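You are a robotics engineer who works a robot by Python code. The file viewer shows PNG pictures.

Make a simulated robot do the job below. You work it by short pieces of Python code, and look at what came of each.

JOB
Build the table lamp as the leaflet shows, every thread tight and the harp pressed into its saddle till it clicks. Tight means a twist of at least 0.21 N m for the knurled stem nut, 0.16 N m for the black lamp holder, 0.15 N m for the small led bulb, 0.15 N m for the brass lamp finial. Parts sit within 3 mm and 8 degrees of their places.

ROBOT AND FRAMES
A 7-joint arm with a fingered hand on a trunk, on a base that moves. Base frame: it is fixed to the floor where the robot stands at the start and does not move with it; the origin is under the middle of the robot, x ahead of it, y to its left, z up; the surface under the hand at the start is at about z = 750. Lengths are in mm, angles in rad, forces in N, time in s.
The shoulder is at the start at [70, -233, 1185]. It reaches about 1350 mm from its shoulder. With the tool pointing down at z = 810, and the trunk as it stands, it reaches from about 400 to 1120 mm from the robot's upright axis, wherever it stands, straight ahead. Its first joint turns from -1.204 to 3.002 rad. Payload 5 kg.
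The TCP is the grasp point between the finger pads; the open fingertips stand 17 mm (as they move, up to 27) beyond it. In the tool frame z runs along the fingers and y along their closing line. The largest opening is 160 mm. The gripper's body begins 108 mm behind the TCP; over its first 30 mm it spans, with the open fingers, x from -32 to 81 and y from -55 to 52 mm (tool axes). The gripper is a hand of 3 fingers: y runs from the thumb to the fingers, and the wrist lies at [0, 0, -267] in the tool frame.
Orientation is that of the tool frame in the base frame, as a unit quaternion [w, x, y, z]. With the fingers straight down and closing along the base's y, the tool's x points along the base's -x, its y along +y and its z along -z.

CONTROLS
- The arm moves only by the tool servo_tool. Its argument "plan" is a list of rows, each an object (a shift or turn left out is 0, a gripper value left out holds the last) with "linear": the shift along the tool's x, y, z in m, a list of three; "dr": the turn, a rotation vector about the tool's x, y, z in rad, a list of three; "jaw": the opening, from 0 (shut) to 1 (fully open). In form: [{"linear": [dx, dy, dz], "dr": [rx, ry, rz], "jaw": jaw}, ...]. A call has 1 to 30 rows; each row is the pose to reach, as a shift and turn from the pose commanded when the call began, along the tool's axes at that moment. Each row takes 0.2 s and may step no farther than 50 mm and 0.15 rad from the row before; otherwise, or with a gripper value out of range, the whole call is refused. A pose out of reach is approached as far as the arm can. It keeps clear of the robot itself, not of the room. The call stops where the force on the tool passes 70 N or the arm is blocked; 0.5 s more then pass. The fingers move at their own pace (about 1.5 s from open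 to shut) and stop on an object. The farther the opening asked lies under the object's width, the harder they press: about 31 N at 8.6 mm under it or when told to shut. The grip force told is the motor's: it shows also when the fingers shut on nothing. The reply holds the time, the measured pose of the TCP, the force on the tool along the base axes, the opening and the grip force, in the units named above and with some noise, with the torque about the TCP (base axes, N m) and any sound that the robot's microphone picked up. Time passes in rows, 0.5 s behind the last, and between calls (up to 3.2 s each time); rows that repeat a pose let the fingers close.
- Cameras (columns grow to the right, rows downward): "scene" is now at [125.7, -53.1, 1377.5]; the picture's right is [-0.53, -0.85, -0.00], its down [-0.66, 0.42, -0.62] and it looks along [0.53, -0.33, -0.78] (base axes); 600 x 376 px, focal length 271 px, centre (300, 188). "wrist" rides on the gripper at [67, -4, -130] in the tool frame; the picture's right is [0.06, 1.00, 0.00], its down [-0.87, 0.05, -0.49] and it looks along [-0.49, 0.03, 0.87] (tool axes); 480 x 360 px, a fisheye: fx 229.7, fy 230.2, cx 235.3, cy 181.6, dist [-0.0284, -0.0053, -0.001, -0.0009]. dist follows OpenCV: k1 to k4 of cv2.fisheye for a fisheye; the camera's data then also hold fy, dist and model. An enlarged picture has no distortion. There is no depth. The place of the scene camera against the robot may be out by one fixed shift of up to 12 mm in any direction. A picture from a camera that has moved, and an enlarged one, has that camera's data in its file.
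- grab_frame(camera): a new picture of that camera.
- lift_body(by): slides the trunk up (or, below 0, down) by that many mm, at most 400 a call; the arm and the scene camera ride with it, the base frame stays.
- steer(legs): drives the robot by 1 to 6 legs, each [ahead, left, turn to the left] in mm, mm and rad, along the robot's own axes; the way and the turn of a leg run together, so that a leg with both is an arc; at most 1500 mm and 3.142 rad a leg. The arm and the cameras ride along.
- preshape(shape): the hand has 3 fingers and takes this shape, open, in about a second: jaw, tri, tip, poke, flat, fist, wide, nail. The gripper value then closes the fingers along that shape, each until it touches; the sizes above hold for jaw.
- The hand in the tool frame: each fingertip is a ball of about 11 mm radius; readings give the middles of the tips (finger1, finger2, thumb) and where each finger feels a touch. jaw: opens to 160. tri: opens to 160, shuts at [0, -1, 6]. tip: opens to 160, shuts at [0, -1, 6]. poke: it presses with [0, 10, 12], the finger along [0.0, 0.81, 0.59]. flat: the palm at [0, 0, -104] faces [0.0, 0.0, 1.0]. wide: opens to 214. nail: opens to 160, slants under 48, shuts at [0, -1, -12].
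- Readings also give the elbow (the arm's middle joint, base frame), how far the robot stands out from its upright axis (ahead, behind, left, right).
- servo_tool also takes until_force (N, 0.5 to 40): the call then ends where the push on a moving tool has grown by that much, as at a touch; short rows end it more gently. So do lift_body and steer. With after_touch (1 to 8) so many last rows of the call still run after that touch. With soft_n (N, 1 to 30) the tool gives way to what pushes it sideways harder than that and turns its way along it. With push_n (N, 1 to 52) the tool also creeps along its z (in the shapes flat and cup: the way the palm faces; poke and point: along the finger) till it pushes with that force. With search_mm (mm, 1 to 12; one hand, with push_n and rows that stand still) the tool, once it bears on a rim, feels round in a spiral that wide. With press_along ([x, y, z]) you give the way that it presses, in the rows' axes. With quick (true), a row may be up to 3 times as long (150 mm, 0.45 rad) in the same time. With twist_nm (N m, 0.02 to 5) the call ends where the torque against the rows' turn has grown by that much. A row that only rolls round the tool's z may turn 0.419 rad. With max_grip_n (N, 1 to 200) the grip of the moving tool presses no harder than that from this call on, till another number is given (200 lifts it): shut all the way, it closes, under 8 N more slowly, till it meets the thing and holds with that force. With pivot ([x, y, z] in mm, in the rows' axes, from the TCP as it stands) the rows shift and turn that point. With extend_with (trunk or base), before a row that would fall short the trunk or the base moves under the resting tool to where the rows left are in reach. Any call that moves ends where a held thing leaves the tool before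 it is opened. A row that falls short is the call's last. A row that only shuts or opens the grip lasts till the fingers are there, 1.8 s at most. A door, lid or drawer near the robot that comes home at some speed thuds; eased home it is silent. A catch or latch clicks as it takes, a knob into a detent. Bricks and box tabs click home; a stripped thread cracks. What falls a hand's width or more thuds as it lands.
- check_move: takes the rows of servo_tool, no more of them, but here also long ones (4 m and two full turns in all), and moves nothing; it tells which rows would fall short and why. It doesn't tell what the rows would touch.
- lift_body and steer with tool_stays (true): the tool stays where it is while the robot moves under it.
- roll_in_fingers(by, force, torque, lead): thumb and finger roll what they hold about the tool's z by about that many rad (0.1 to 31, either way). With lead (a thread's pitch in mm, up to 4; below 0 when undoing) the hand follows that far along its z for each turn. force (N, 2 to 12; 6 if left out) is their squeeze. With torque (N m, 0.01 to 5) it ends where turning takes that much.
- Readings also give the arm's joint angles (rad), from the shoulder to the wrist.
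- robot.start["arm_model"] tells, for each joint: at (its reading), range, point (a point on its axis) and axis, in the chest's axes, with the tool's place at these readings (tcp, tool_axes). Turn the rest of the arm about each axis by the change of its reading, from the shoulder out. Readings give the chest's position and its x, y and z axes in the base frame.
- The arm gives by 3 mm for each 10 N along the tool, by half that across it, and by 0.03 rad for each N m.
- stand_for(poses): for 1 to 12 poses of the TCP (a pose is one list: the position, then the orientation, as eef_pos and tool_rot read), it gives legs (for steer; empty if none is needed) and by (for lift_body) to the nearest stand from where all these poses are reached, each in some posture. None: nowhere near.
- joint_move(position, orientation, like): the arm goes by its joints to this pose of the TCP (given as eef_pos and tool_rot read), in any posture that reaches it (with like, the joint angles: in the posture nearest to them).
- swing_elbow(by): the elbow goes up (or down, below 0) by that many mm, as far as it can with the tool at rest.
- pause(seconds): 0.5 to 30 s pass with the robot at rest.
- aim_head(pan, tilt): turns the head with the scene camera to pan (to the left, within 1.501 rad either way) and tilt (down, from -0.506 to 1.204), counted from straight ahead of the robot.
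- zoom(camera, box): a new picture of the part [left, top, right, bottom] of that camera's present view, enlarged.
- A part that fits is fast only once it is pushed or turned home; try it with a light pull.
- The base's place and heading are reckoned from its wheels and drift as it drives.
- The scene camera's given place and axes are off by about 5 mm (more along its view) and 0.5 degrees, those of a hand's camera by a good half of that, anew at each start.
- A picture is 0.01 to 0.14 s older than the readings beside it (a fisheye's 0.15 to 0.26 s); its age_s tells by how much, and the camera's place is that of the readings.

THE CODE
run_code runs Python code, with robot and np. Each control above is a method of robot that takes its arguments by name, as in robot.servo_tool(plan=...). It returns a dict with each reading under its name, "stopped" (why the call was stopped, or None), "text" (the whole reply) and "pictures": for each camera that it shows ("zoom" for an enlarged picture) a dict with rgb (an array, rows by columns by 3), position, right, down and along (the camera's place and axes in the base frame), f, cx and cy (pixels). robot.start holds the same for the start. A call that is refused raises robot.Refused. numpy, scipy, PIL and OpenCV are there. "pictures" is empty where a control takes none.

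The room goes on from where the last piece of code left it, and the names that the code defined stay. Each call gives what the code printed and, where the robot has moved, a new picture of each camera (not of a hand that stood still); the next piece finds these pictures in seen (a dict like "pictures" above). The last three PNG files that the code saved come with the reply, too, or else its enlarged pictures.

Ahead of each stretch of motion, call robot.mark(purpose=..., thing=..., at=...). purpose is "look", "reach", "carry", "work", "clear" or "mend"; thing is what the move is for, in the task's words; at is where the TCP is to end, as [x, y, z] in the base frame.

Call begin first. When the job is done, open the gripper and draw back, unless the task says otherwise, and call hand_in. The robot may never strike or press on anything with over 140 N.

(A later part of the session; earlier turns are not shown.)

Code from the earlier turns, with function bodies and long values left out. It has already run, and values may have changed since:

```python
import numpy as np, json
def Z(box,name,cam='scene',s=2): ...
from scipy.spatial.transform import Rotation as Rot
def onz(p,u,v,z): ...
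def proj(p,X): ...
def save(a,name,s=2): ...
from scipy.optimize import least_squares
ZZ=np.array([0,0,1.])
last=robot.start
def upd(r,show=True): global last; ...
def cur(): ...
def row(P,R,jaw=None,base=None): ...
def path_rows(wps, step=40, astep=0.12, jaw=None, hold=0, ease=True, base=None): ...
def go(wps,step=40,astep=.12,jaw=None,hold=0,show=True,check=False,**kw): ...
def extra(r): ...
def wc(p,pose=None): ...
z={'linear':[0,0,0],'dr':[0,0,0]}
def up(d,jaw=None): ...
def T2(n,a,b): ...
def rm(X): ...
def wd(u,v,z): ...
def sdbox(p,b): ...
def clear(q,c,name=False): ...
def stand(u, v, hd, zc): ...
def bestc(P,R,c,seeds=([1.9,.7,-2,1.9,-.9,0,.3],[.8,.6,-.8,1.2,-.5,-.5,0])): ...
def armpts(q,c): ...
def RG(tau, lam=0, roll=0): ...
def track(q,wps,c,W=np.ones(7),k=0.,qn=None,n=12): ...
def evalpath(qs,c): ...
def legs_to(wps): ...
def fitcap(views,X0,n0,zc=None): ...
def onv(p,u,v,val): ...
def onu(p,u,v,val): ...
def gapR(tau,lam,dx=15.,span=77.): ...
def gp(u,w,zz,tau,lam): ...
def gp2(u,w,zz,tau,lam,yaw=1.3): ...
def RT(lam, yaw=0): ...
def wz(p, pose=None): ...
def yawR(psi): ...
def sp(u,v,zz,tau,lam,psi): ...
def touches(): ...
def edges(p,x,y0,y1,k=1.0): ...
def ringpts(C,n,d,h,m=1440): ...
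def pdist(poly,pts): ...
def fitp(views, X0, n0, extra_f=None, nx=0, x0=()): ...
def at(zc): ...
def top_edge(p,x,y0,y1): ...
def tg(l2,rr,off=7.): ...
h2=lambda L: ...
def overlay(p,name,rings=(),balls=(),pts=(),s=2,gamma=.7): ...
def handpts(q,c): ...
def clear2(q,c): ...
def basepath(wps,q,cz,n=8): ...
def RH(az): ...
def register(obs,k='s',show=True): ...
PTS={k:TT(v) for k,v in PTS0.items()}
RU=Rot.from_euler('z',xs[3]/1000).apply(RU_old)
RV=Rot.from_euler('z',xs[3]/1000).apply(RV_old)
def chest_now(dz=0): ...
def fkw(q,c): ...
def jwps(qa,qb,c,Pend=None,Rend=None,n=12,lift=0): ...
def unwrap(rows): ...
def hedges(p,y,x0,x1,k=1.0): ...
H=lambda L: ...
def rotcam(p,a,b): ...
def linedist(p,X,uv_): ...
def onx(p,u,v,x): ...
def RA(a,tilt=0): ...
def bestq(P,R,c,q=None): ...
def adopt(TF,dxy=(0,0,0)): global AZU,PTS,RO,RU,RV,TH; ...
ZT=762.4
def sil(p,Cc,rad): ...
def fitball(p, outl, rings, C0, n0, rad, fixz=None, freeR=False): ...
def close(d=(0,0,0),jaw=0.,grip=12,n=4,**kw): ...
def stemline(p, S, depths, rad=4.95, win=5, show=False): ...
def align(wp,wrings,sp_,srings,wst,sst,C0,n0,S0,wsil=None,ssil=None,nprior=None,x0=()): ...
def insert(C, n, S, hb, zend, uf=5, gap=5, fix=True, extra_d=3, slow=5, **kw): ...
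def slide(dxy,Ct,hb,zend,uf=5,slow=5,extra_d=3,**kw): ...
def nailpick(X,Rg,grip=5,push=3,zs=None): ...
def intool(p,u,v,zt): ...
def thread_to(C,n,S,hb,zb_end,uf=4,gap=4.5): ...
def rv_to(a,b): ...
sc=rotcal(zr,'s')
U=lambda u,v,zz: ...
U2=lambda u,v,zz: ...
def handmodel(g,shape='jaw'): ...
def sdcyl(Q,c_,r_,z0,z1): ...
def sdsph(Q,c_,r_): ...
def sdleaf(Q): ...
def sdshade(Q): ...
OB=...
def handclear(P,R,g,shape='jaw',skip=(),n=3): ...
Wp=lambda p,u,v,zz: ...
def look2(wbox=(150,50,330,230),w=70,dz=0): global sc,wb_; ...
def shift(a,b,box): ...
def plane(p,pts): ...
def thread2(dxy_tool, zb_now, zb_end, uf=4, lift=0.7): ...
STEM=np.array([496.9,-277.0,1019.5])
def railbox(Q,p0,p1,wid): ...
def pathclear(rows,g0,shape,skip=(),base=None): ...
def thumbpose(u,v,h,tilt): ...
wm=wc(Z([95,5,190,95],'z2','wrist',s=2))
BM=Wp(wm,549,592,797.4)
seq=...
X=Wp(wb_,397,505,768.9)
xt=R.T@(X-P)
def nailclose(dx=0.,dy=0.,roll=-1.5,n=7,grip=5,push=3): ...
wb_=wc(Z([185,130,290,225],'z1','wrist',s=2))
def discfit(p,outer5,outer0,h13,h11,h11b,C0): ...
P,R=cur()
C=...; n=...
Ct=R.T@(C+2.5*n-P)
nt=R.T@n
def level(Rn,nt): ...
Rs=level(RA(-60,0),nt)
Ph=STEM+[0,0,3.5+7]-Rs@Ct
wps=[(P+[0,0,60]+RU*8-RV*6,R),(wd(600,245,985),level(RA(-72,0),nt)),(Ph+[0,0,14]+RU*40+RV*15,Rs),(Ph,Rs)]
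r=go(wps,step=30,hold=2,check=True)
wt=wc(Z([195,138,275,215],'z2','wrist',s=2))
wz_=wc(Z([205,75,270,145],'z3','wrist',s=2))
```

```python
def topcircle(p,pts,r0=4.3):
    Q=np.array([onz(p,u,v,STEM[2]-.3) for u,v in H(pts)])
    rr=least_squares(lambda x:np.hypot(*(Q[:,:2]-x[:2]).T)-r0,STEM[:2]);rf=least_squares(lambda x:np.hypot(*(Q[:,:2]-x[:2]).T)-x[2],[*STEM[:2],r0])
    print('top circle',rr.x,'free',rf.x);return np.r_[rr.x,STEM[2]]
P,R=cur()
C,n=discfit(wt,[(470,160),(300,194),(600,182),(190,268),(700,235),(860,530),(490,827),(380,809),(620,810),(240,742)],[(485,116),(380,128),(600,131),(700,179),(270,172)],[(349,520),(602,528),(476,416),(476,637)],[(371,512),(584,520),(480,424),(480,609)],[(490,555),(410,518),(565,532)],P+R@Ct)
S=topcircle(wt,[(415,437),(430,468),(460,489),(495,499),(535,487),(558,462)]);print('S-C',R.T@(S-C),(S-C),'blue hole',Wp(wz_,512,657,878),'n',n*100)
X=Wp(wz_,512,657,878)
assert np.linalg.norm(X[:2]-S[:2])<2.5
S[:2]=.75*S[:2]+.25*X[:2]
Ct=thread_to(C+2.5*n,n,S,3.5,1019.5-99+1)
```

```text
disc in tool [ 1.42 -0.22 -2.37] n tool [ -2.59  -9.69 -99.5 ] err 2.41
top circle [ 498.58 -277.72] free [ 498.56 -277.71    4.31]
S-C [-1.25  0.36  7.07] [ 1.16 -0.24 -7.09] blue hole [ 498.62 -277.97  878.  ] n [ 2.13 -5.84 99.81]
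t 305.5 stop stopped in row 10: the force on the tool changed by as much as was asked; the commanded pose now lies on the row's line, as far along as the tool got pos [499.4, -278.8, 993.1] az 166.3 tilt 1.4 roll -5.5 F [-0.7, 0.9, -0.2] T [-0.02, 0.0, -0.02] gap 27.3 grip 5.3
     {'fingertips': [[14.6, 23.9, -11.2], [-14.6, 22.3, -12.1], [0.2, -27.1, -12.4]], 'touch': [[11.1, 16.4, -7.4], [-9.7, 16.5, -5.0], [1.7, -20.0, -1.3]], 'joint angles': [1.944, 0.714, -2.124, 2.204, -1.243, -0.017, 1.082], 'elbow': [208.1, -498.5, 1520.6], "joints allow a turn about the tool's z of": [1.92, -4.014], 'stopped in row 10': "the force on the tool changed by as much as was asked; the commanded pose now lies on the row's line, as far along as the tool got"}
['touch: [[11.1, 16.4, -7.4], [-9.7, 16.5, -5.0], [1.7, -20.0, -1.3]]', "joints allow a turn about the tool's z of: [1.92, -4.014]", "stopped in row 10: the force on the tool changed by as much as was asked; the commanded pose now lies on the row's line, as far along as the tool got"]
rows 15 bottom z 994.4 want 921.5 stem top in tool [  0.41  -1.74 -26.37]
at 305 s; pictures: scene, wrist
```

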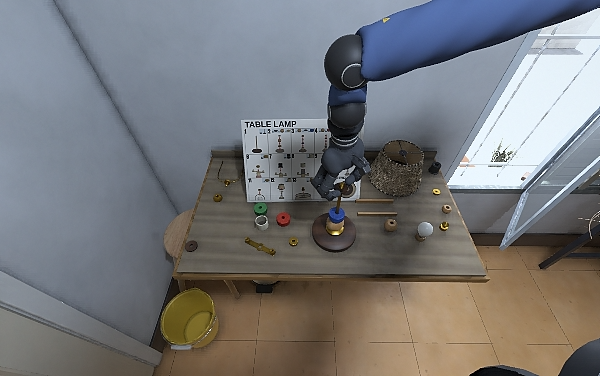

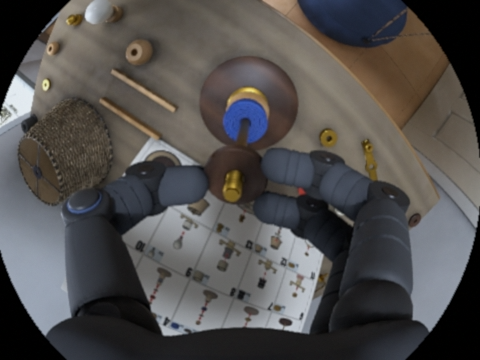

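```python
def slide2(dxy,D,uf=5):
    P,R=cur();d=np.r_[dxy,0];zs=[.3,2,4,7,12]
    zs=[k for k in zs if k<D-4]
    while zs[-1]+22<D-4:zs.append(zs[-1]+20)
    zs+=[k for k in (D-4,D-1.5,D) if k>zs[-1]]
    r=upd(robot.servo_tool(plan=[row(P+d-[0,0,k],R) for k in zs],until_force=uf));extra(r)
    print('went down',round(P[2]-cur()[0][2],1),'of',round(D,1))
slide2((-.45,.5),994.4-921.5)
```

```text
t 309.4 stop None pos [498.8, -277.4, 920.4] az 166.4 tilt 1.4 roll -5.5 F [-0.1, -0.9, 1.0] T [0.0, 0.0, -0.06] gap 26.4 grip 5.2
     {'fingertips': [[15.3, 25.1, -11.7], [-15.3, 22.2, -11.6], [0.2, -27.1, -12.4]], 'touch': [[11.3, 16.9, -6.5], [-10.1, 14.9, -6.4], [0.5, -20.5, -2.1]], 'joint angles': [1.831, 0.696, -2.159, 2.161, -1.19, -0.129, 1.059], 'elbow': [225.9, -501.3, 1472.2], "joints allow a turn about the tool's z of": [1.92, -4.014]}
['touch: [[11.3, 16.9, -6.5], [-10.1, 14.9, -6.4], [0.5, -20.5, -2.1]]', "joints allow a turn about the tool's z of: [1.92, -4.014]"]
went down 72.7 of 72.9
at 309 s; pictures: scene, wrist
```

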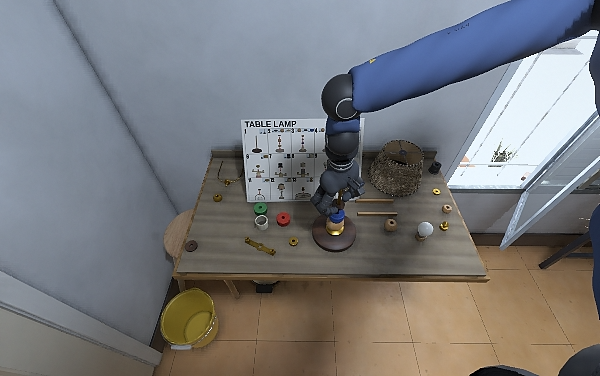

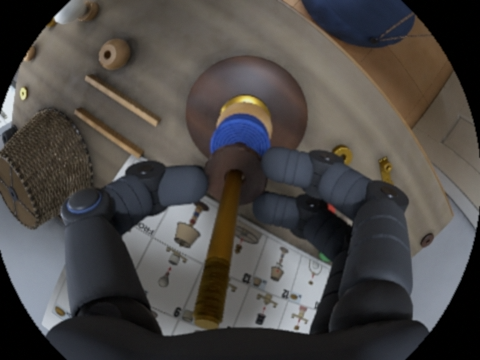

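```python
STEM=np.array([497.6,-277.3,1019.5]);STK=886;SU=rm(STEM)[:2]
P,R=cur();Rg=RA(-60,0)
Cb=np.r_[(BM[:2]+PTS['ballM'][:2])/2,ZT+17.5];Pg=Cb-Rg@np.array([0,.7,5])
wps=[(P+R[:,0]*50+[0,0,14],R),(wd(620,150,905),Rg),(Pg+[0,0,55],Rg),(Pg,Rg)]
def rowsto(wps,g,step=32,hold=2,keep=2):
    rows=path_rows(wps,step,.12,jaw=g/160,hold=hold)
    for i in range(keep):rows[i].pop('jaw')
    return rows
rows=rowsto(wps,54);pc_=pathclear(rows,160,'jaw',skip=('ballM',));print(pc_,robot.check_move(plan=rows)['text'][:30])
assert min(pc_[1:])[0]>4
robot.mark(purpose='clear',thing='dark disc',at=[float(v) for v in wps[0][0]])
r=upd(robot.preshape(shape='jaw'))
robot.mark(purpose='reach',thing='medium ball',at=[float(v) for v in Pg])
r=upd(robot.servo_tool(plan=rowsto(wps,54)));extra(r)
wb_=wc(Z([180,120,295,225],'z1','wrist',s=2))
```

```text
[(4.3, 'lamp'), (24.6, 'lamp'), (39.8, 'lamp'), (45.6, 'lamp'), (47.5, 'lamp'), (57.5, 'lamp'), (70.7, 'lamp'), (68.5, 'bulb'), (54.3, 'bulb'), (36.0, 'railF'), (20.2, 'railF'), (17.8, 'railF'), (17.8, 'railF'), (17.8, 'railF')] every row is in reach
fingerti
t 310.3 stop None pos [498.8, -277.2, 920.4] az 166.4 tilt 1.4 roll -5.5 F [-0.1, -1.0, -0.6] T [0.01, 0.03, 0.0] gap 151.8 grip 0.0
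     {'fingertips': [[15.6, 89.6, 6.8], [-14.0, 88.9, 7.3], [0.1, -87.2, 5.8]], 'joint angles': [1.831, 0.696, -2.157, 2.161, -1.19, -0.129, 1.059], 'elbow': [225.9, -501.3, 1472.2]}
t 313.5 stop None pos [373.5, -431.2, 783.8] az 166.0 tilt 0.1 roll 0.2 F [0.8, -0.8, -0.8] T [0.0, 0.01, -0.01] gap 53.5 grip 0.2
     {'mean force': [-0.24, 0.0, 0.05], 'fingertips': [[15.1, 34.8, 6.4], [-15.5, 36.9, 5.4], [-0.6, -39.2, 4.6]], 'joint angles': [1.583, 1.079, -2.14, 1.967, -1.045, -0.204, 0.499], 'elbow': [23.5, -538.7, 1363.0], "joints allow a turn about the tool's z of": [2.443, -3.491]}
['mean force: [-0.24, 0.0, 0.05]', "joints allow a turn about the tool's z of: [2.443, -3.491]"]
at 314 s; pictures: scene, wrist, z1.png
```

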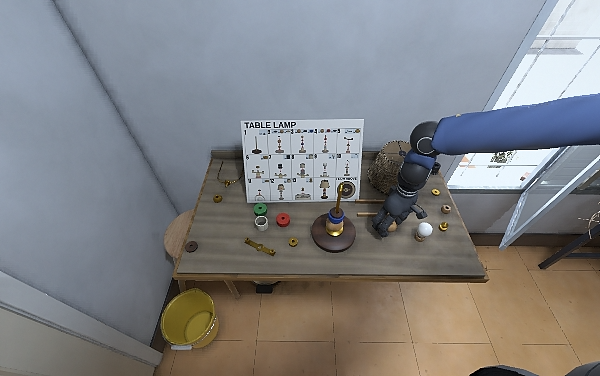

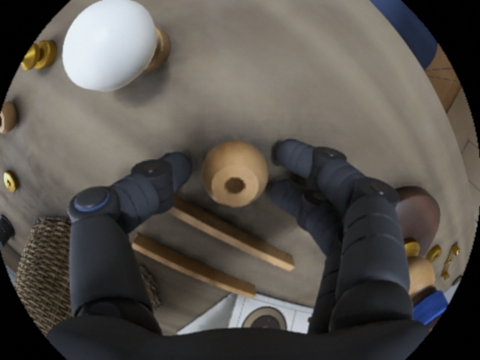

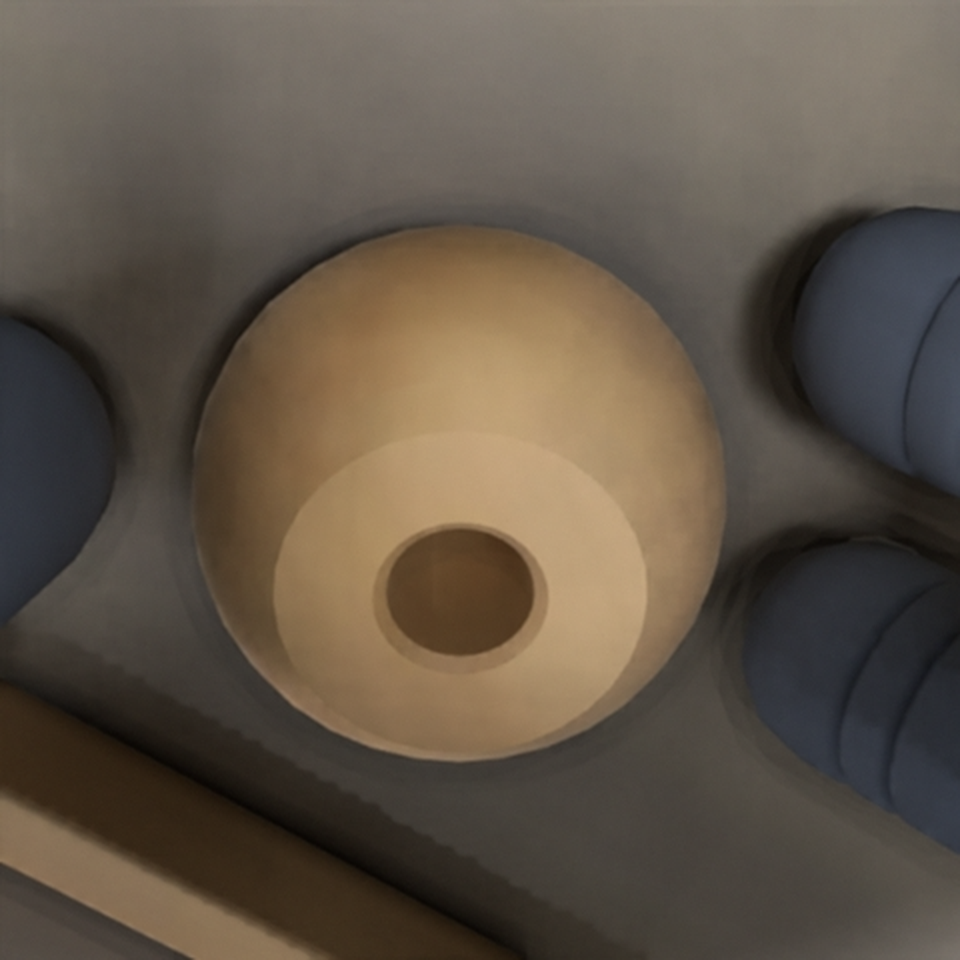

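```python
P,R=cur()
outl=H([(455,225),(330,258),(240,337),(193,480),(215,600),(290,705),(460,763),(620,712),(700,610),(726,500),(690,360),(590,261)])
fl=H([(274,597),(648,598),(460,432),(460,754),(325,480),(595,480)]);h13=H([(373,598),(549,598),(461,522),(461,674)])
C,n,xx,e=fitp([(wb_,[(lambda x:x[1],lambda x:x[2],fl),(lambda x:x[3],lambda x:x[2],h13)])],Cb,ZZ,x0=(22,28,17,13.2),extra_f=lambda C_,n_,x:list(pdist(proj(wb_,sil(wb_,C_,x[0])),np.array(outl)))+[n_[0]*300,n_[1]*300,(C_[2]-x[2]-ZT)*5,(x[0]**2-x[1]**2/4-x[2]**2)*.1])
print(R.T@(C-P),xx,e);BMd=xx
ct=R.T@(C-P);d=ct-[0,.9,5.2];assert np.abs(d).max()<4
r=close(d,24/160,12,n=4)
assert all(t is not None for t in last['touch']) and last['gripper_force']>6
P,R=cur();Ct=np.array([0,1.2,5.2]);Rs=RA(-45,0);hb=xx[2]
Ph=STEM+[0,0,hb+7]-Rs@Ct
robot.mark(purpose='carry',thing='medium ball',at=[float(v) for v in np.r_[Ph[:2],921]])
r=go([(P+[0,0,70],R),(wd(635,200,985),RA(-52,0)),(Ph+[0,0,14]+RU*45,Rs),(Ph,Rs)],step=36,hold=2,check=True);extra(r)
look2((165,60,310,215),70,5)
```

```text
[-0.85 -0.31  4.44] [22.09 28.15 16.96 13.27] 1.17
t 314.6 stop None pos [373.1, -432.3, 785.1] az 166.0 tilt 0.1 roll 0.2 F [0.9, -0.3, -0.5] T [-0.01, 0.0, -0.04] gap 37.2 grip 12.1
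     {'mean force': [-0.23, -0.22, 0.0], 'fingertips': [[14.6, 27.7, 5.8], [-15.0, 27.6, 5.3], [-0.5, -28.6, 3.8]], 'touch': [[9.9, 20.6, 4.8], [-10.7, 20.8, 4.3], [-1.9, -19.6, 5.0]], 'joint angles': [1.585, 1.079, -2.14, 1.967, -1.047, -0.202, 0.497], 'elbow': [23.5, -538.7, 1363.0], "joints allow a turn about the tool's z of": [2.443, -3.491]}
t 317.7 stop None pos [498.4, -276.0, 1049.3] az 181.5 tilt -0.0 roll -0.2 F [0.4, 0.2, -0.5] T [0.0, 0.03, 0.02] gap 36.3 grip 11.7
     {'mean force': [0.27, 0.17, -0.52], 'fingertips': [[15.2, 26.9, 6.4], [-15.0, 27.6, 5.3], [-0.5, -28.6, 3.8]], 'touch': [[10.6, 20.6, 4.6], [-10.2, 20.7, 5.0], [-1.0, -20.6, 3.9]], 'joint angles': [2.018, 0.78, -2.075, 2.201, -1.248, 0.14, 0.761], 'elbow': [160.1, -501.9, 1545.4], "joints allow a turn about the tool's z of": [2.269, -3.665]}
['mean force: [0.27, 0.17, -0.52]', 'touch: [[10.6, 20.6, 4.6], [-10.2, 20.7, 5.0], [-1.0, -20.6, 3.9]]', "joints allow a turn about the tool's z of: [2.269, -3.665]"]
at 318 s; pictures: scene, wrist, z1.png, sA.png
```

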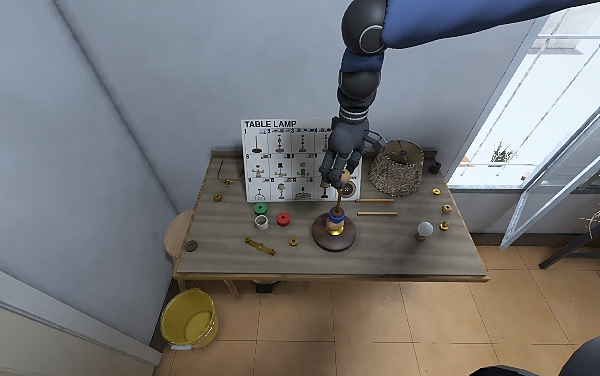

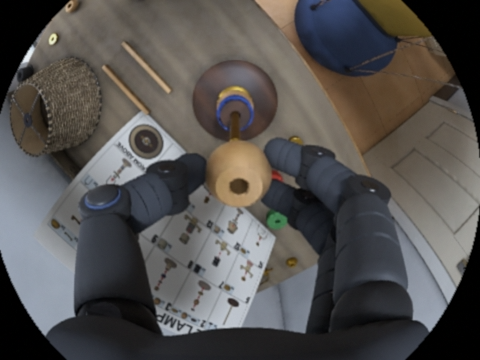

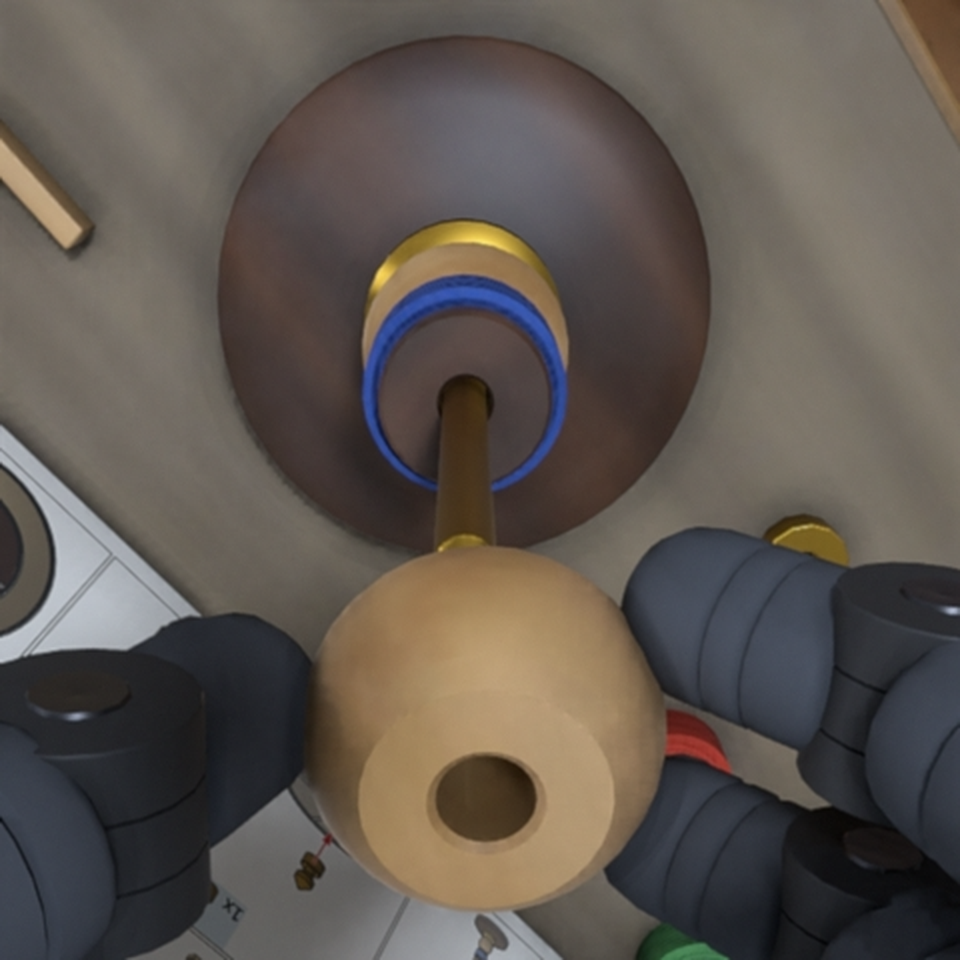

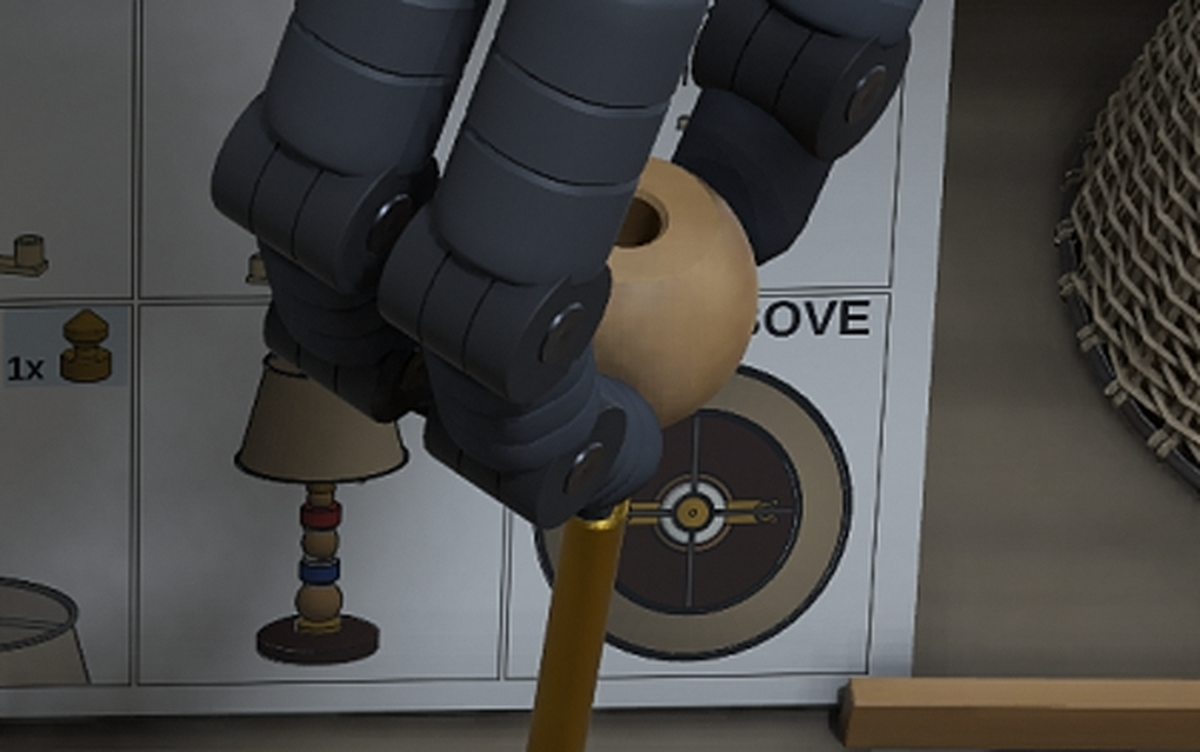

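```python
P,R=cur()
wst=[]
for y in (212,225,240,260):
    e=[a for a,b in hedges(wb_,y,212,254) if b>4];print(y,e)
wst=H([(465.3,420),(465,520)]);sst=stemline(sc,STEM,(38,48,58,68),show=True)
wo=H([(485,546),(400,567),(330,630),(304,720),(320,810),(380,875),(570,567),(635,630),(666,730),(650,810),(600,877)])
wf_=H([(359,797),(613,802),(485,688),(485,911),(400,718),(572,718)]);wh=H([(427,799),(545,800),(486,750),(486,854)])
so=H([(700,180),(740,225),(758,295),(740,370),(700,410),(665,428)]);sh=H([(668,218),(650,193)]);sh2=H([(661,220),(630,247)])
C,n,S=align(wb_,[(28.15,16.96,wf_),(13.27,16.96,wh)],sc,[(13.27,16.96,sh),(11.2,15.96,sh2)],wst,sst,P+R@Ct,ZZ,STEM,wsil=(22.09,0,wo),ssil=(22.09,0,so))
X=Wp(wb_,466,402,885);print('in tool',R.T@(C-P),'n',n*100,'S',S,'S-C',R.T@(S-C),'disc hole',X)
assert np.linalg.norm(X[:2]-S[:2])<2.5
S[:2]=.7*S[:2]+.3*X[:2]
Ct=thread_to(C,n,S,16.96,1019.5-99.5-22.2,uf=5)
```

```text
212 [217.2, 220.2, 243.2]
225 [212.8, 219.2, 221.9, 243.5]
240 [215.1, 218.3, 245.4, 250.4]
260 [217.0, 219.8, 244.8, 247.1]
  depth 38 off 2.7 width 9.1 score 0.018
  depth 48 off 2.95 width 9.1 score 0.021
  depth 58 off 2.9 width 9.1 score 0.025
  depth 68 off 2.95 width 9.1 score 0.039
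res [ 0.5  0.3 -0.7 -1.9  0.1  0.2  0.6  0.4 -0.7 -0.   0.5  0.5  0.8 -0.7  0.3 -2.   0.3 -1.5 -1.1  0.1  1.8  0.6 -0.5  0.1  0.8 -0.2 -0.3 -0.4  1.4
  0.2 -0.2 -0.1  0.1  0.4 -0.3 -0.  -0.1  0.  -0.1] scene rot [ 0.1 -4.9] []
in tool [-1.11  2.26  4.53] n [ 1.21 -0.51 99.99] S [ 498.15 -276.41 1019.5 ] S-C [ 1.37 -2.54 25.27] disc hole [ 497.13 -276.37  885.  ]
t 324.3 stop None pos [495.8, -280.7, 919.2] az 181.5 tilt 0.5 roll -0.5 F [0.1, -0.3, -0.6] T [-0.02, -0.02, 0.0] gap 36.0 grip 12.4
     {'fingertips': [[15.2, 26.9, 6.4], [-15.0, 27.6, 5.3], [-0.5, -28.6, 3.8]], 'touch': [[9.3, 21.1, 4.6], [-11.3, 20.9, 4.5], [-0.8, -20.1, 3.7]], 'joint angles': [1.82, 0.757, -2.15, 2.142, -1.134, -0.073, 0.712], 'elbow': [193.3, -512.2, 1462.5], "joints allow a turn about the tool's z of": [2.269, -3.665]}
['touch: [[9.3, 21.1, 4.6], [-11.3, 20.9, 4.5], [-0.8, -20.1, 3.7]]', "joints allow a turn about the tool's z of: [2.269, -3.665]"]
rows 16 bottom z 897.7 want 897.8 stem top in tool [  -2.95    3.43 -100.31]
at 324 s; pictures: scene, wrist
```

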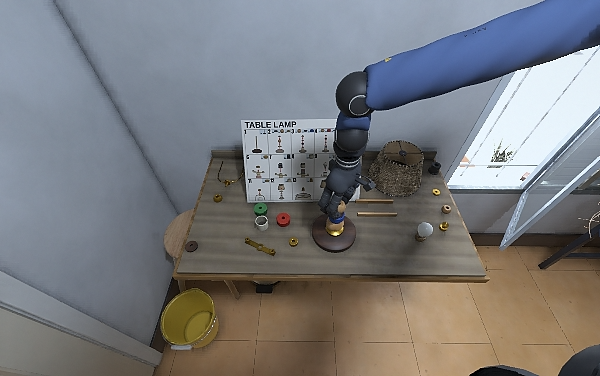

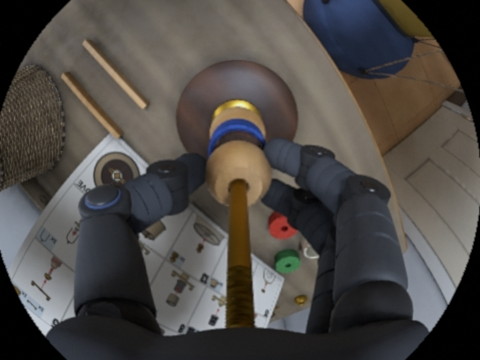

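```python
OB.pop('ballM');STK=920
P,R=cur();Rg=RA(0,0)
Ph=np.r_[PTS['discL'][:2],ZT+16]
wps=[(P-RU*60+[0,0,22],R),(wd(250,165,935),RA(-22,0)),(Ph+[0,0,55]+RU*15,Rg),(Ph,Rg)]
rows=rowsto(wps,48,36,keep=3);pc_=pathclear(rows,160,'nail');print(pc_,robot.check_move(plan=rows)['text'][:30])
assert min(pc_[1:])[0]>4
robot.mark(purpose='clear',thing='medium ball',at=[float(v) for v in wps[0][0]])
r=upd(robot.preshape(shape='nail'))
robot.mark(purpose='reach',thing='dark disc',at=[float(v) for v in np.r_[Ph[:2],ZT]])
r=upd(robot.servo_tool(plan=rowsto(wps,48,36,keep=3)));extra(r)
wb_=wc(Z([160,100,320,230],'z1','wrist',s=2))
```

```text
[(3.8, 'lamp'), (22.8, 'lamp'), (34.2, 'lamp'), (52.7, 'lamp'), (85.5, 'lamp'), (117.3, 'lamp'), (125.8, 'sleeve'), (138.0, 'sleeve'), (133.7, 'sleeve'), (133.7, 'sleeve'), (137.9, 'cupA'), (140.8, 'cupA'), (148.8, 'cupA'), (142.2, 'neck'), (131.1, 'neck'), (123.0, 'neck'), (119.8, 'neck'), (119.8, 'neck'), (119.8, 'neck')] every row is in reach
fingerti
t 325.2 stop None pos [495.9, -280.6, 919.5] az 181.5 tilt 0.5 roll -0.5 F [-0.1, 0.0, -0.4] T [0.01, 0.01, -0.03] gap 148.4 grip 0.0
     {'fingertips': [[15.2, 82.7, 8.6], [-15.3, 84.3, 7.9], [0.1, -86.9, 6.8]], 'joint angles': [1.822, 0.757, -2.15, 2.142, -1.134, -0.073, 0.712], 'elbow': [193.3, -512.2, 1462.5]}
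t 330.0 stop None pos [795.9, 99.4, 778.4] az 226.2 tilt 0.1 roll -0.2 F [-0.2, 0.0, 0.6] T [0.0, -0.02, 0.03] gap 48.4 grip 0.0
     {'mean force': [-0.21, 0.07, 0.13], 'fingertips': [[15.5, 34.6, -11.7], [-14.4, 34.2, -11.3], [0.3, -35.8, -13.3]], 'joint angles': [1.566, -0.152, -2.128, 1.459, -1.018, 0.045, 0.243], 'elbow': [564.3, -183.2, 1363.2], "joints allow a turn about the tool's z of": [2.967, -3.491]}
['mean force: [-0.21, 0.07, 0.13]', "joints allow a turn about the tool's z of: [2.967, -3.491]"]
at 330 s; pictures: scene, wrist, z1.png
```

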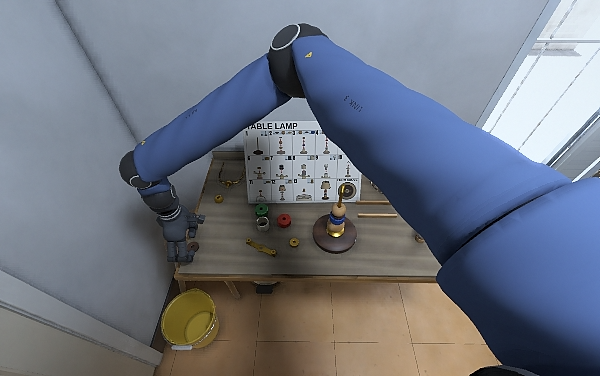

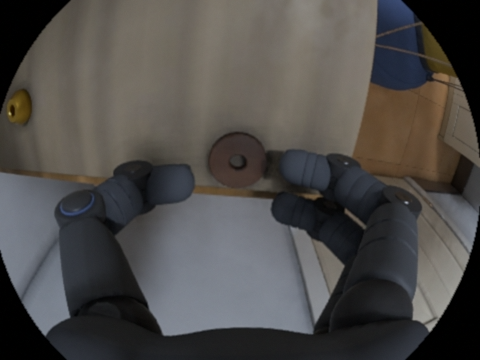

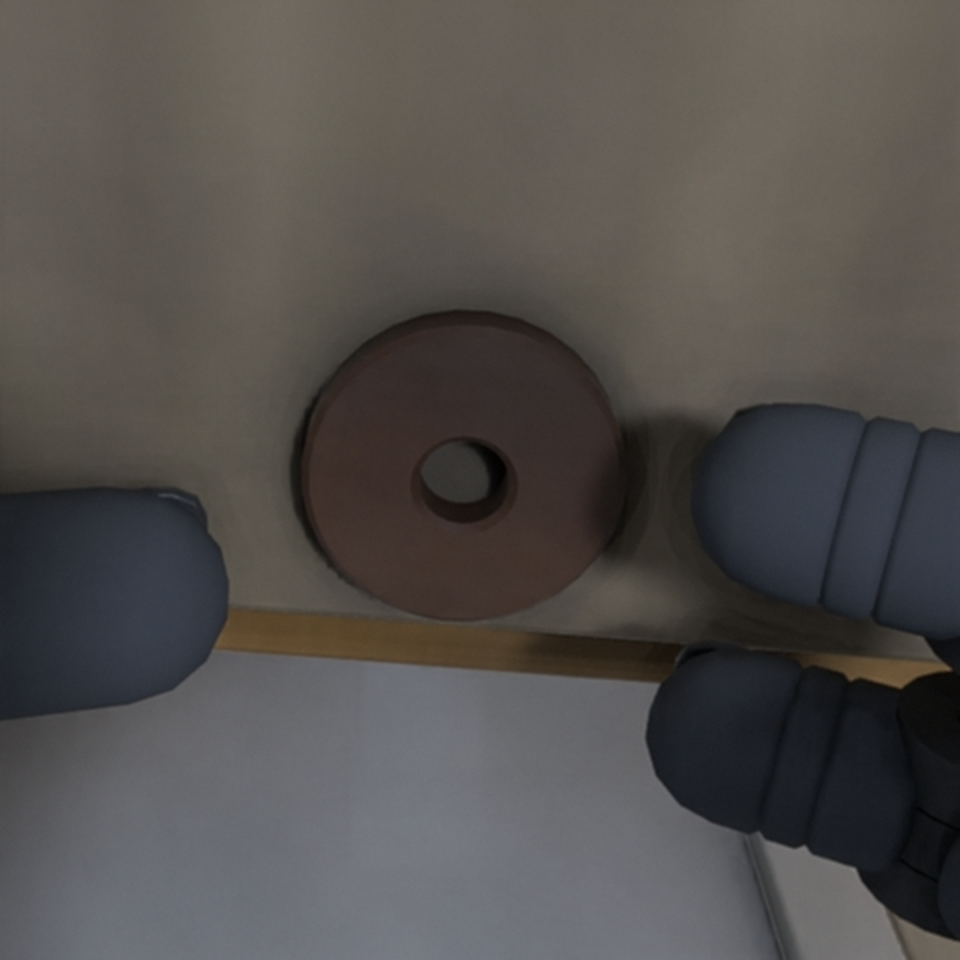

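```python
P,R=cur();X=Wp(wb_,464,484,768.9);print(R.T@(X-P),[np.linalg.norm(Wp(wb_,u,v,768)[:2]-X[:2]).round(2) for u,v in[(302,475),(627,478),(465,620)]])
Rg=RA(0,0)@Rot.from_rotvec([np.radians(-.8),0,0]).as_matrix()
r=go([(np.r_[X[:2],763.5],Rg)],step=7)
nailclose(roll=0,n=6)
r=upd(robot.servo_tool(plan=[up(4),up(10),up(18),up(24),up(24)]));extra(r)
wb_=wc(Z([185,130,290,225],'z1','wrist',s=2));save(np.clip((wb_['rgb']/255.)**.6*290,0,255),'z1',2)
```

```text
[4.65 1.29 9.49] [np.float64(19.96), np.float64(20.11), np.float64(20.06)]
t 331.1 stop None pos [791.7, 95.4, 762.6] az 226.4 tilt -0.0 roll 0.8 F [-0.4, 0.8, -0.1] T [0.0, 0.02, 0.02] gap 48.4 grip 0.0
     {'fingertips': [[15.5, 34.6, -11.7], [-14.4, 34.2, -11.3], [0.3, -35.8, -13.3]], 'joint angles': [1.546, -0.145, -2.136, 1.447, -1.007, 0.051, 0.222], 'elbow': [563.8, -185.5, 1351.4], "joints allow a turn about the tool's z of": [2.967, -3.491]}
t 332.8 stop None pos [792.3, 97.0, 761.6] az 226.5 tilt 0.2 roll 0.7 F [1.1, -0.8, 3.2] T [-0.01, -0.02, -0.05] gap 48.4 grip 0.0
     {'mean force': [0.02, -0.31, 2.07], 'fingertips': [[15.5, 34.6, -11.7], [-14.4, 34.2, -11.3], [0.3, -35.8, -13.3]], 'touch': [[15.8, 29.7, -0.5], [-14.7, 29.4, -1.3], [0.3, -35.2, -1.7]], 'joint angles': [1.541, -0.147, -2.138, 1.442, -1.005, 0.047, 0.22], 'elbow': [563.6, -185.3, 1351.0], "joints allow a turn about the tool's z of": [2.967, -3.491]}
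['mean force: [0.02, -0.31, 2.07]', 'touch: [[15.8, 29.7, -0.5], [-14.7, 29.4, -1.3], [0.3, -35.2, -1.7]]', "joints allow a turn about the tool's z of: [2.967, -3.491]"]
t 334.1 stop None pos [792.3, 97.0, 760.0] az 226.5 tilt 0.1 roll 0.7 F [-0.4, 0.8, 2.8] T [-0.01, -0.02, 0.01] gap 31.5 grip 4.9
     {'mean force': [0.28, 0.01, 2.65], 'fingertips': [[14.1, 24.7, -12.0], [-15.0, 25.1, -12.0], [-0.2, -29.1, -13.6]], 'touch': [[9.9, 17.6, -9.3], [-11.1, 17.7, -7.8], [0.3, -21.7, -6.9]], 'joint angles': [1.541, -0.147, -2.138, 1.442, -1.005, 0.047, 0.218], 'elbow': [562.4, -181.8, 1347.8], "joints allow a turn about the tool's z of": [2.967, -3.491]}
['mean force: [0.28, 0.01, 2.65]', 'touch: [[9.9, 17.6, -9.3], [-11.1, 17.7, -7.8], [0.3, -21.7, -6.9]]', "joints allow a turn about the tool's z of: [2.967, -3.491]"]
t 335.4 stop None pos [790.8, 96.2, 783.5] az 226.5 tilt 0.1 roll 0.8 F [0.5, 0.3, 0.3] T [0.03, 0.02, 0.01] gap 29.1 grip 4.7
     {'fingertips': [[14.2, 24.3, -12.0], [-15.2, 24.6, -11.9], [0.0, -28.1, -12.8]], 'touch': [[10.1, 17.2, -5.9], [-10.0, 17.2, -5.4], [1.0, -20.5, -4.6]], 'joint angles': [1.567, -0.136, -2.115, 1.47, -1.026, 0.056, 0.232], 'elbow': [561.2, -190.3, 1362.9], "joints allow a turn about the tool's z of": [2.967, -3.491]}
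['touch: [[10.1, 17.2, -5.9], [-10.0, 17.2, -5.4], [1.0, -20.5, -4.6]]', "joints allow a turn about the tool's z of: [2.967, -3.491]"]
at 335 s; pictures: scene, wrist, z1.png
```

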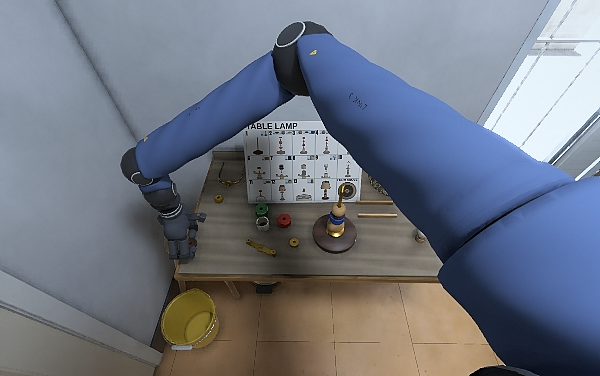

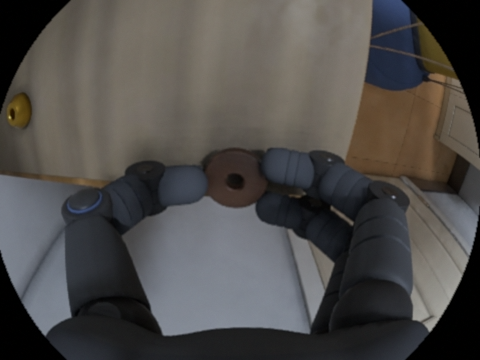

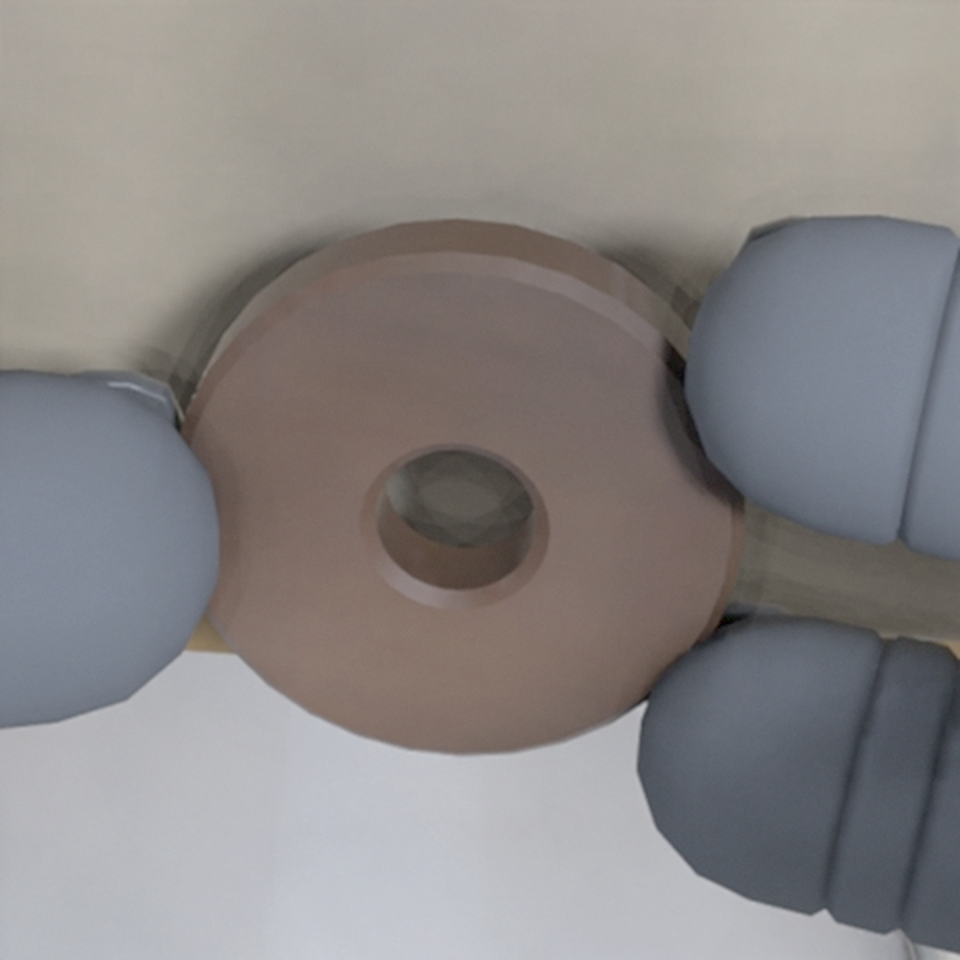

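```python
P,R=cur()
C,n=discfit(wb_,[(455,252),(300,293),(600,290),(215,372),(745,520),(470,755),(350,731),(580,733),(270,685)],[(455,219),(350,236),(560,236),(640,279)],[(360,522),(550,527),(455,443),(455,608)],[(377,519),(533,524),(457,450),(455,590)],[(460,548),(400,526),(515,530)],P+R@np.array([0,0,-1]))
Ct=R.T@(C+2.5*n-P);nt=R.T@(n);nt=Rot.from_rotvec([-.03,0,0]).apply(nt)
print(nt)
Rs=level(RA(-22,0),nt);Ph=STEM+[0,0,3.5+7]-Rs@Ct
robot.mark(purpose='carry',thing='dark disc',at=[float(v) for v in np.r_[Ph[:2],920]])
wps=[(P+[0,0,40]+RU*30,R),(wd(230,170,945),level(RA(-10,0),nt)),(Ph+[0,0,16]-RU*65,Rs),(Ph,Rs)]
print(min(pathclear(path_rows(wps,32,.12),29,'nail')))
r=go(wps,step=32,hold=2,check=True);extra(r)
def look_disc():
    global wt,wz_
    wt=wc(Z([195,138,275,215],'z2','wrist',s=2));save(np.clip((wt['rgb']/255.)**.55*290,0,255),'z2',2)
    wz_=wc(Z([200,80,275,155],'z3','wrist',s=2));save(np.clip((wz_['rgb']/255.)**.6*290,0,255),'z3',2)
look_disc()
```

```text
disc in tool [-0.23 -0.2  -2.46] n tool [ -0.33  -4.72 -99.89] err 2.12
[-0.   -0.08 -1.  ]
(16.6, 'lamp')
t 339.8 stop None pos [499.4, -277.5, 1024.3] az 204.4 tilt 0.1 roll -4.5 F [0.2, -0.1, -1.0] T [-0.02, -0.02, 0.01] gap 29.1 grip 5.5
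     {'mean force': [-0.07, -0.19, -0.46], 'fingertips': [[14.2, 24.3, -12.0], [-15.2, 24.6, -11.9], [0.0, -28.1, -12.8]], 'touch': [[10.1, 17.1, -5.9], [-9.9, 17.1, -5.6], [2.0, -19.9, -3.7]], 'joint angles': [2.011, 0.742, -2.147, 2.232, -1.199, 0.016, 0.408], 'elbow': [182.8, -496.5, 1552.6], "joints allow a turn about the tool's z of": [2.618, -3.316]}
['mean force: [-0.07, -0.19, -0.46]', 'touch: [[10.1, 17.1, -5.9], [-9.9, 17.1, -5.6], [2.0, -19.9, -3.7]]', "joints allow a turn about the tool's z of: [2.618, -3.316]"]
at 340 s; pictures: scene, wrist, z2.png, z3.png
```

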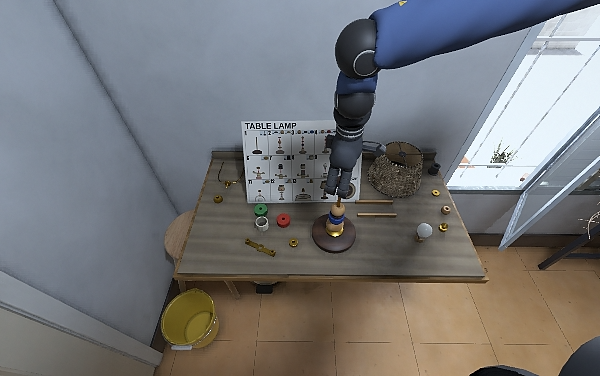

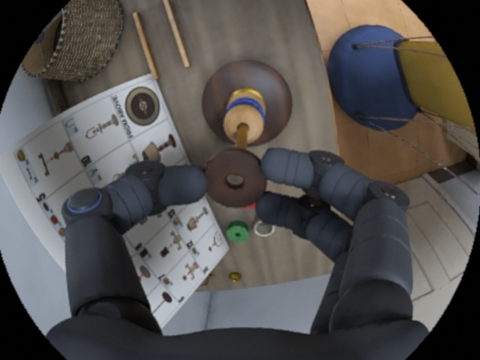

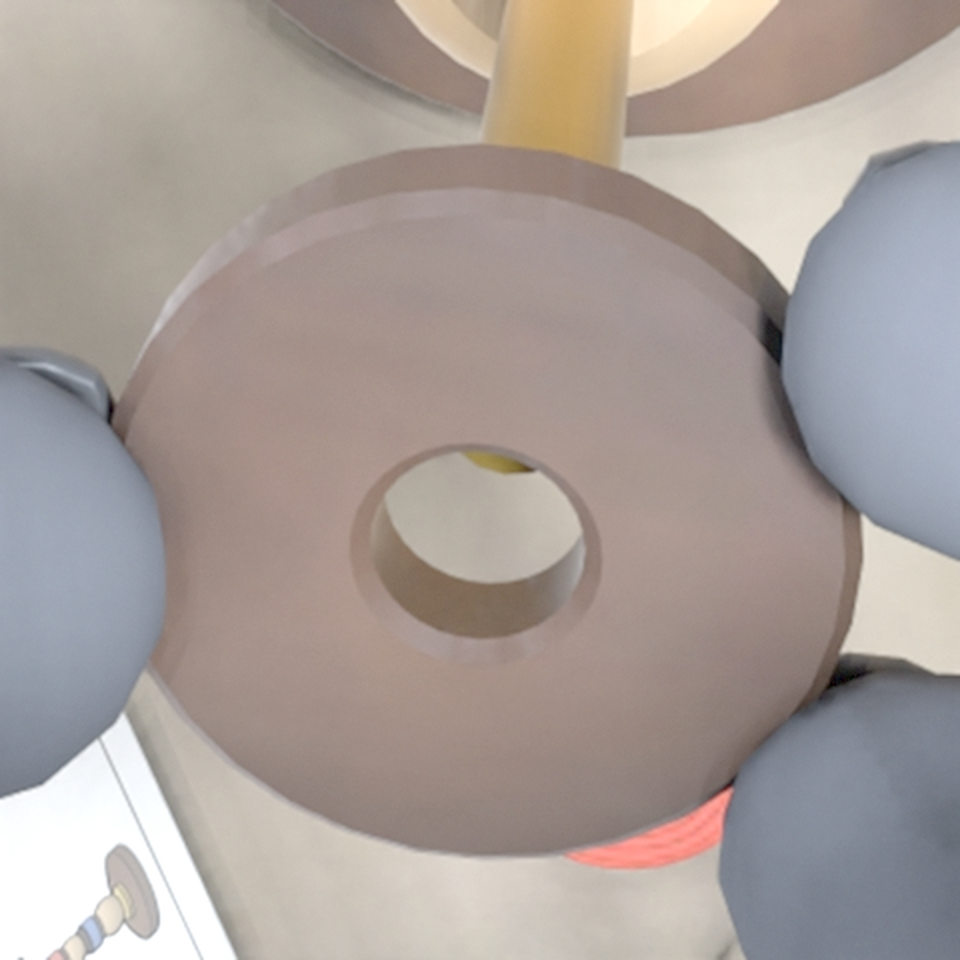

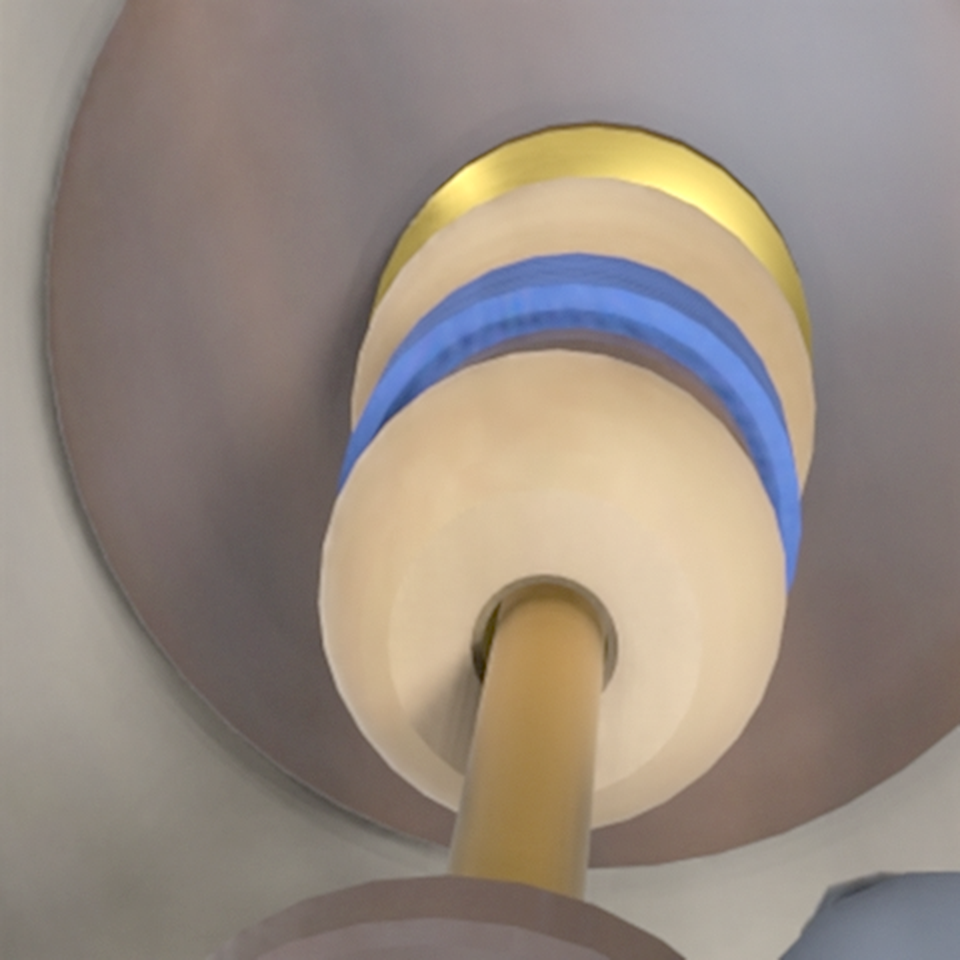

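```python
P,R=cur()
C,n=discfit(wt,[(470,189),(300,224),(600,210),(190,297),(700,262),(861,555),(490,857),(380,838),(620,840),(240,770)],[(485,144),(380,157),(600,161),(700,209),(270,202)],[(349,547),(602,555),(476,443),(476,665)],[(371,540),(584,548),(480,450),(480,638)],[(490,583),(410,546),(565,560)],P+R@Ct)
S=topcircle(wt,[(462,452),(480,465),(505,473),(535,471)]);X=Wp(wz_,546,645,919);print('S-C',R.T@(S-C),(S-C),'ball hole',X,'n',n*100)
assert np.linalg.norm(X[:2]-S[:2])<2.5
S[:2]=.6*S[:2]+.4*X[:2]
Ct=thread_to(C+2.5*n,n,S,3.5,920.3,uf=5)
```

```text
disc in tool [-0.03 -0.1  -2.91] n tool [ -0.93  -9.84 -99.51] err 1.87
top circle [ 497.37 -277.35] free [ 497.78 -277.25    3.9 ]
S-C [1.83 1.45 7.61] [-2.01  0.03 -7.71] ball hole [ 498.14 -277.82  919.  ] n [ 1.55 -1.55 99.98]
t 345.6 stop stopped in row 15: the force on the tool changed by as much as was asked; the commanded pose now lies on the row's line, as far along as the tool got pos [497.0, -277.6, 923.1] az 204.1 tilt 0.6 roll -5.5 F [0.7, 0.1, 1.1] T [-0.03, 0.01, 0.01] gap 28.1 grip 5.2
     {'fingertips': [[14.8, 23.6, -12.4], [-15.2, 24.6, -11.9], [0.0, -28.1, -12.8]], 'touch': [[10.0, 16.7, -8.1], [-11.9, 15.4, -8.6], [0.0, -19.9, -3.9]], 'joint angles': [1.813, 0.74, -2.147, 2.187, -1.162, -0.182, 0.379], 'elbow': [204.7, -509.6, 1468.4], "joints allow a turn about the tool's z of": [2.618, -3.316], 'stopped in row 15': "the force on the tool changed by as much as was asked; the commanded pose now lies on the row's line, as far along as the tool got"}
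['touch: [[10.0, 16.7, -8.1], [-11.9, 15.4, -8.6], [0.0, -19.9, -3.9]]', "joints allow a turn about the tool's z of: [2.618, -3.316]", "stopped in row 15: the force on the tool changed by as much as was asked; the commanded pose now lies on the row's line, as far along as the tool got"]
rows 15 bottom z 925.0 want 920.3 stem top in tool [ -1.61  -9.48 -95.92]
at 346 s; pictures: scene, wrist
```

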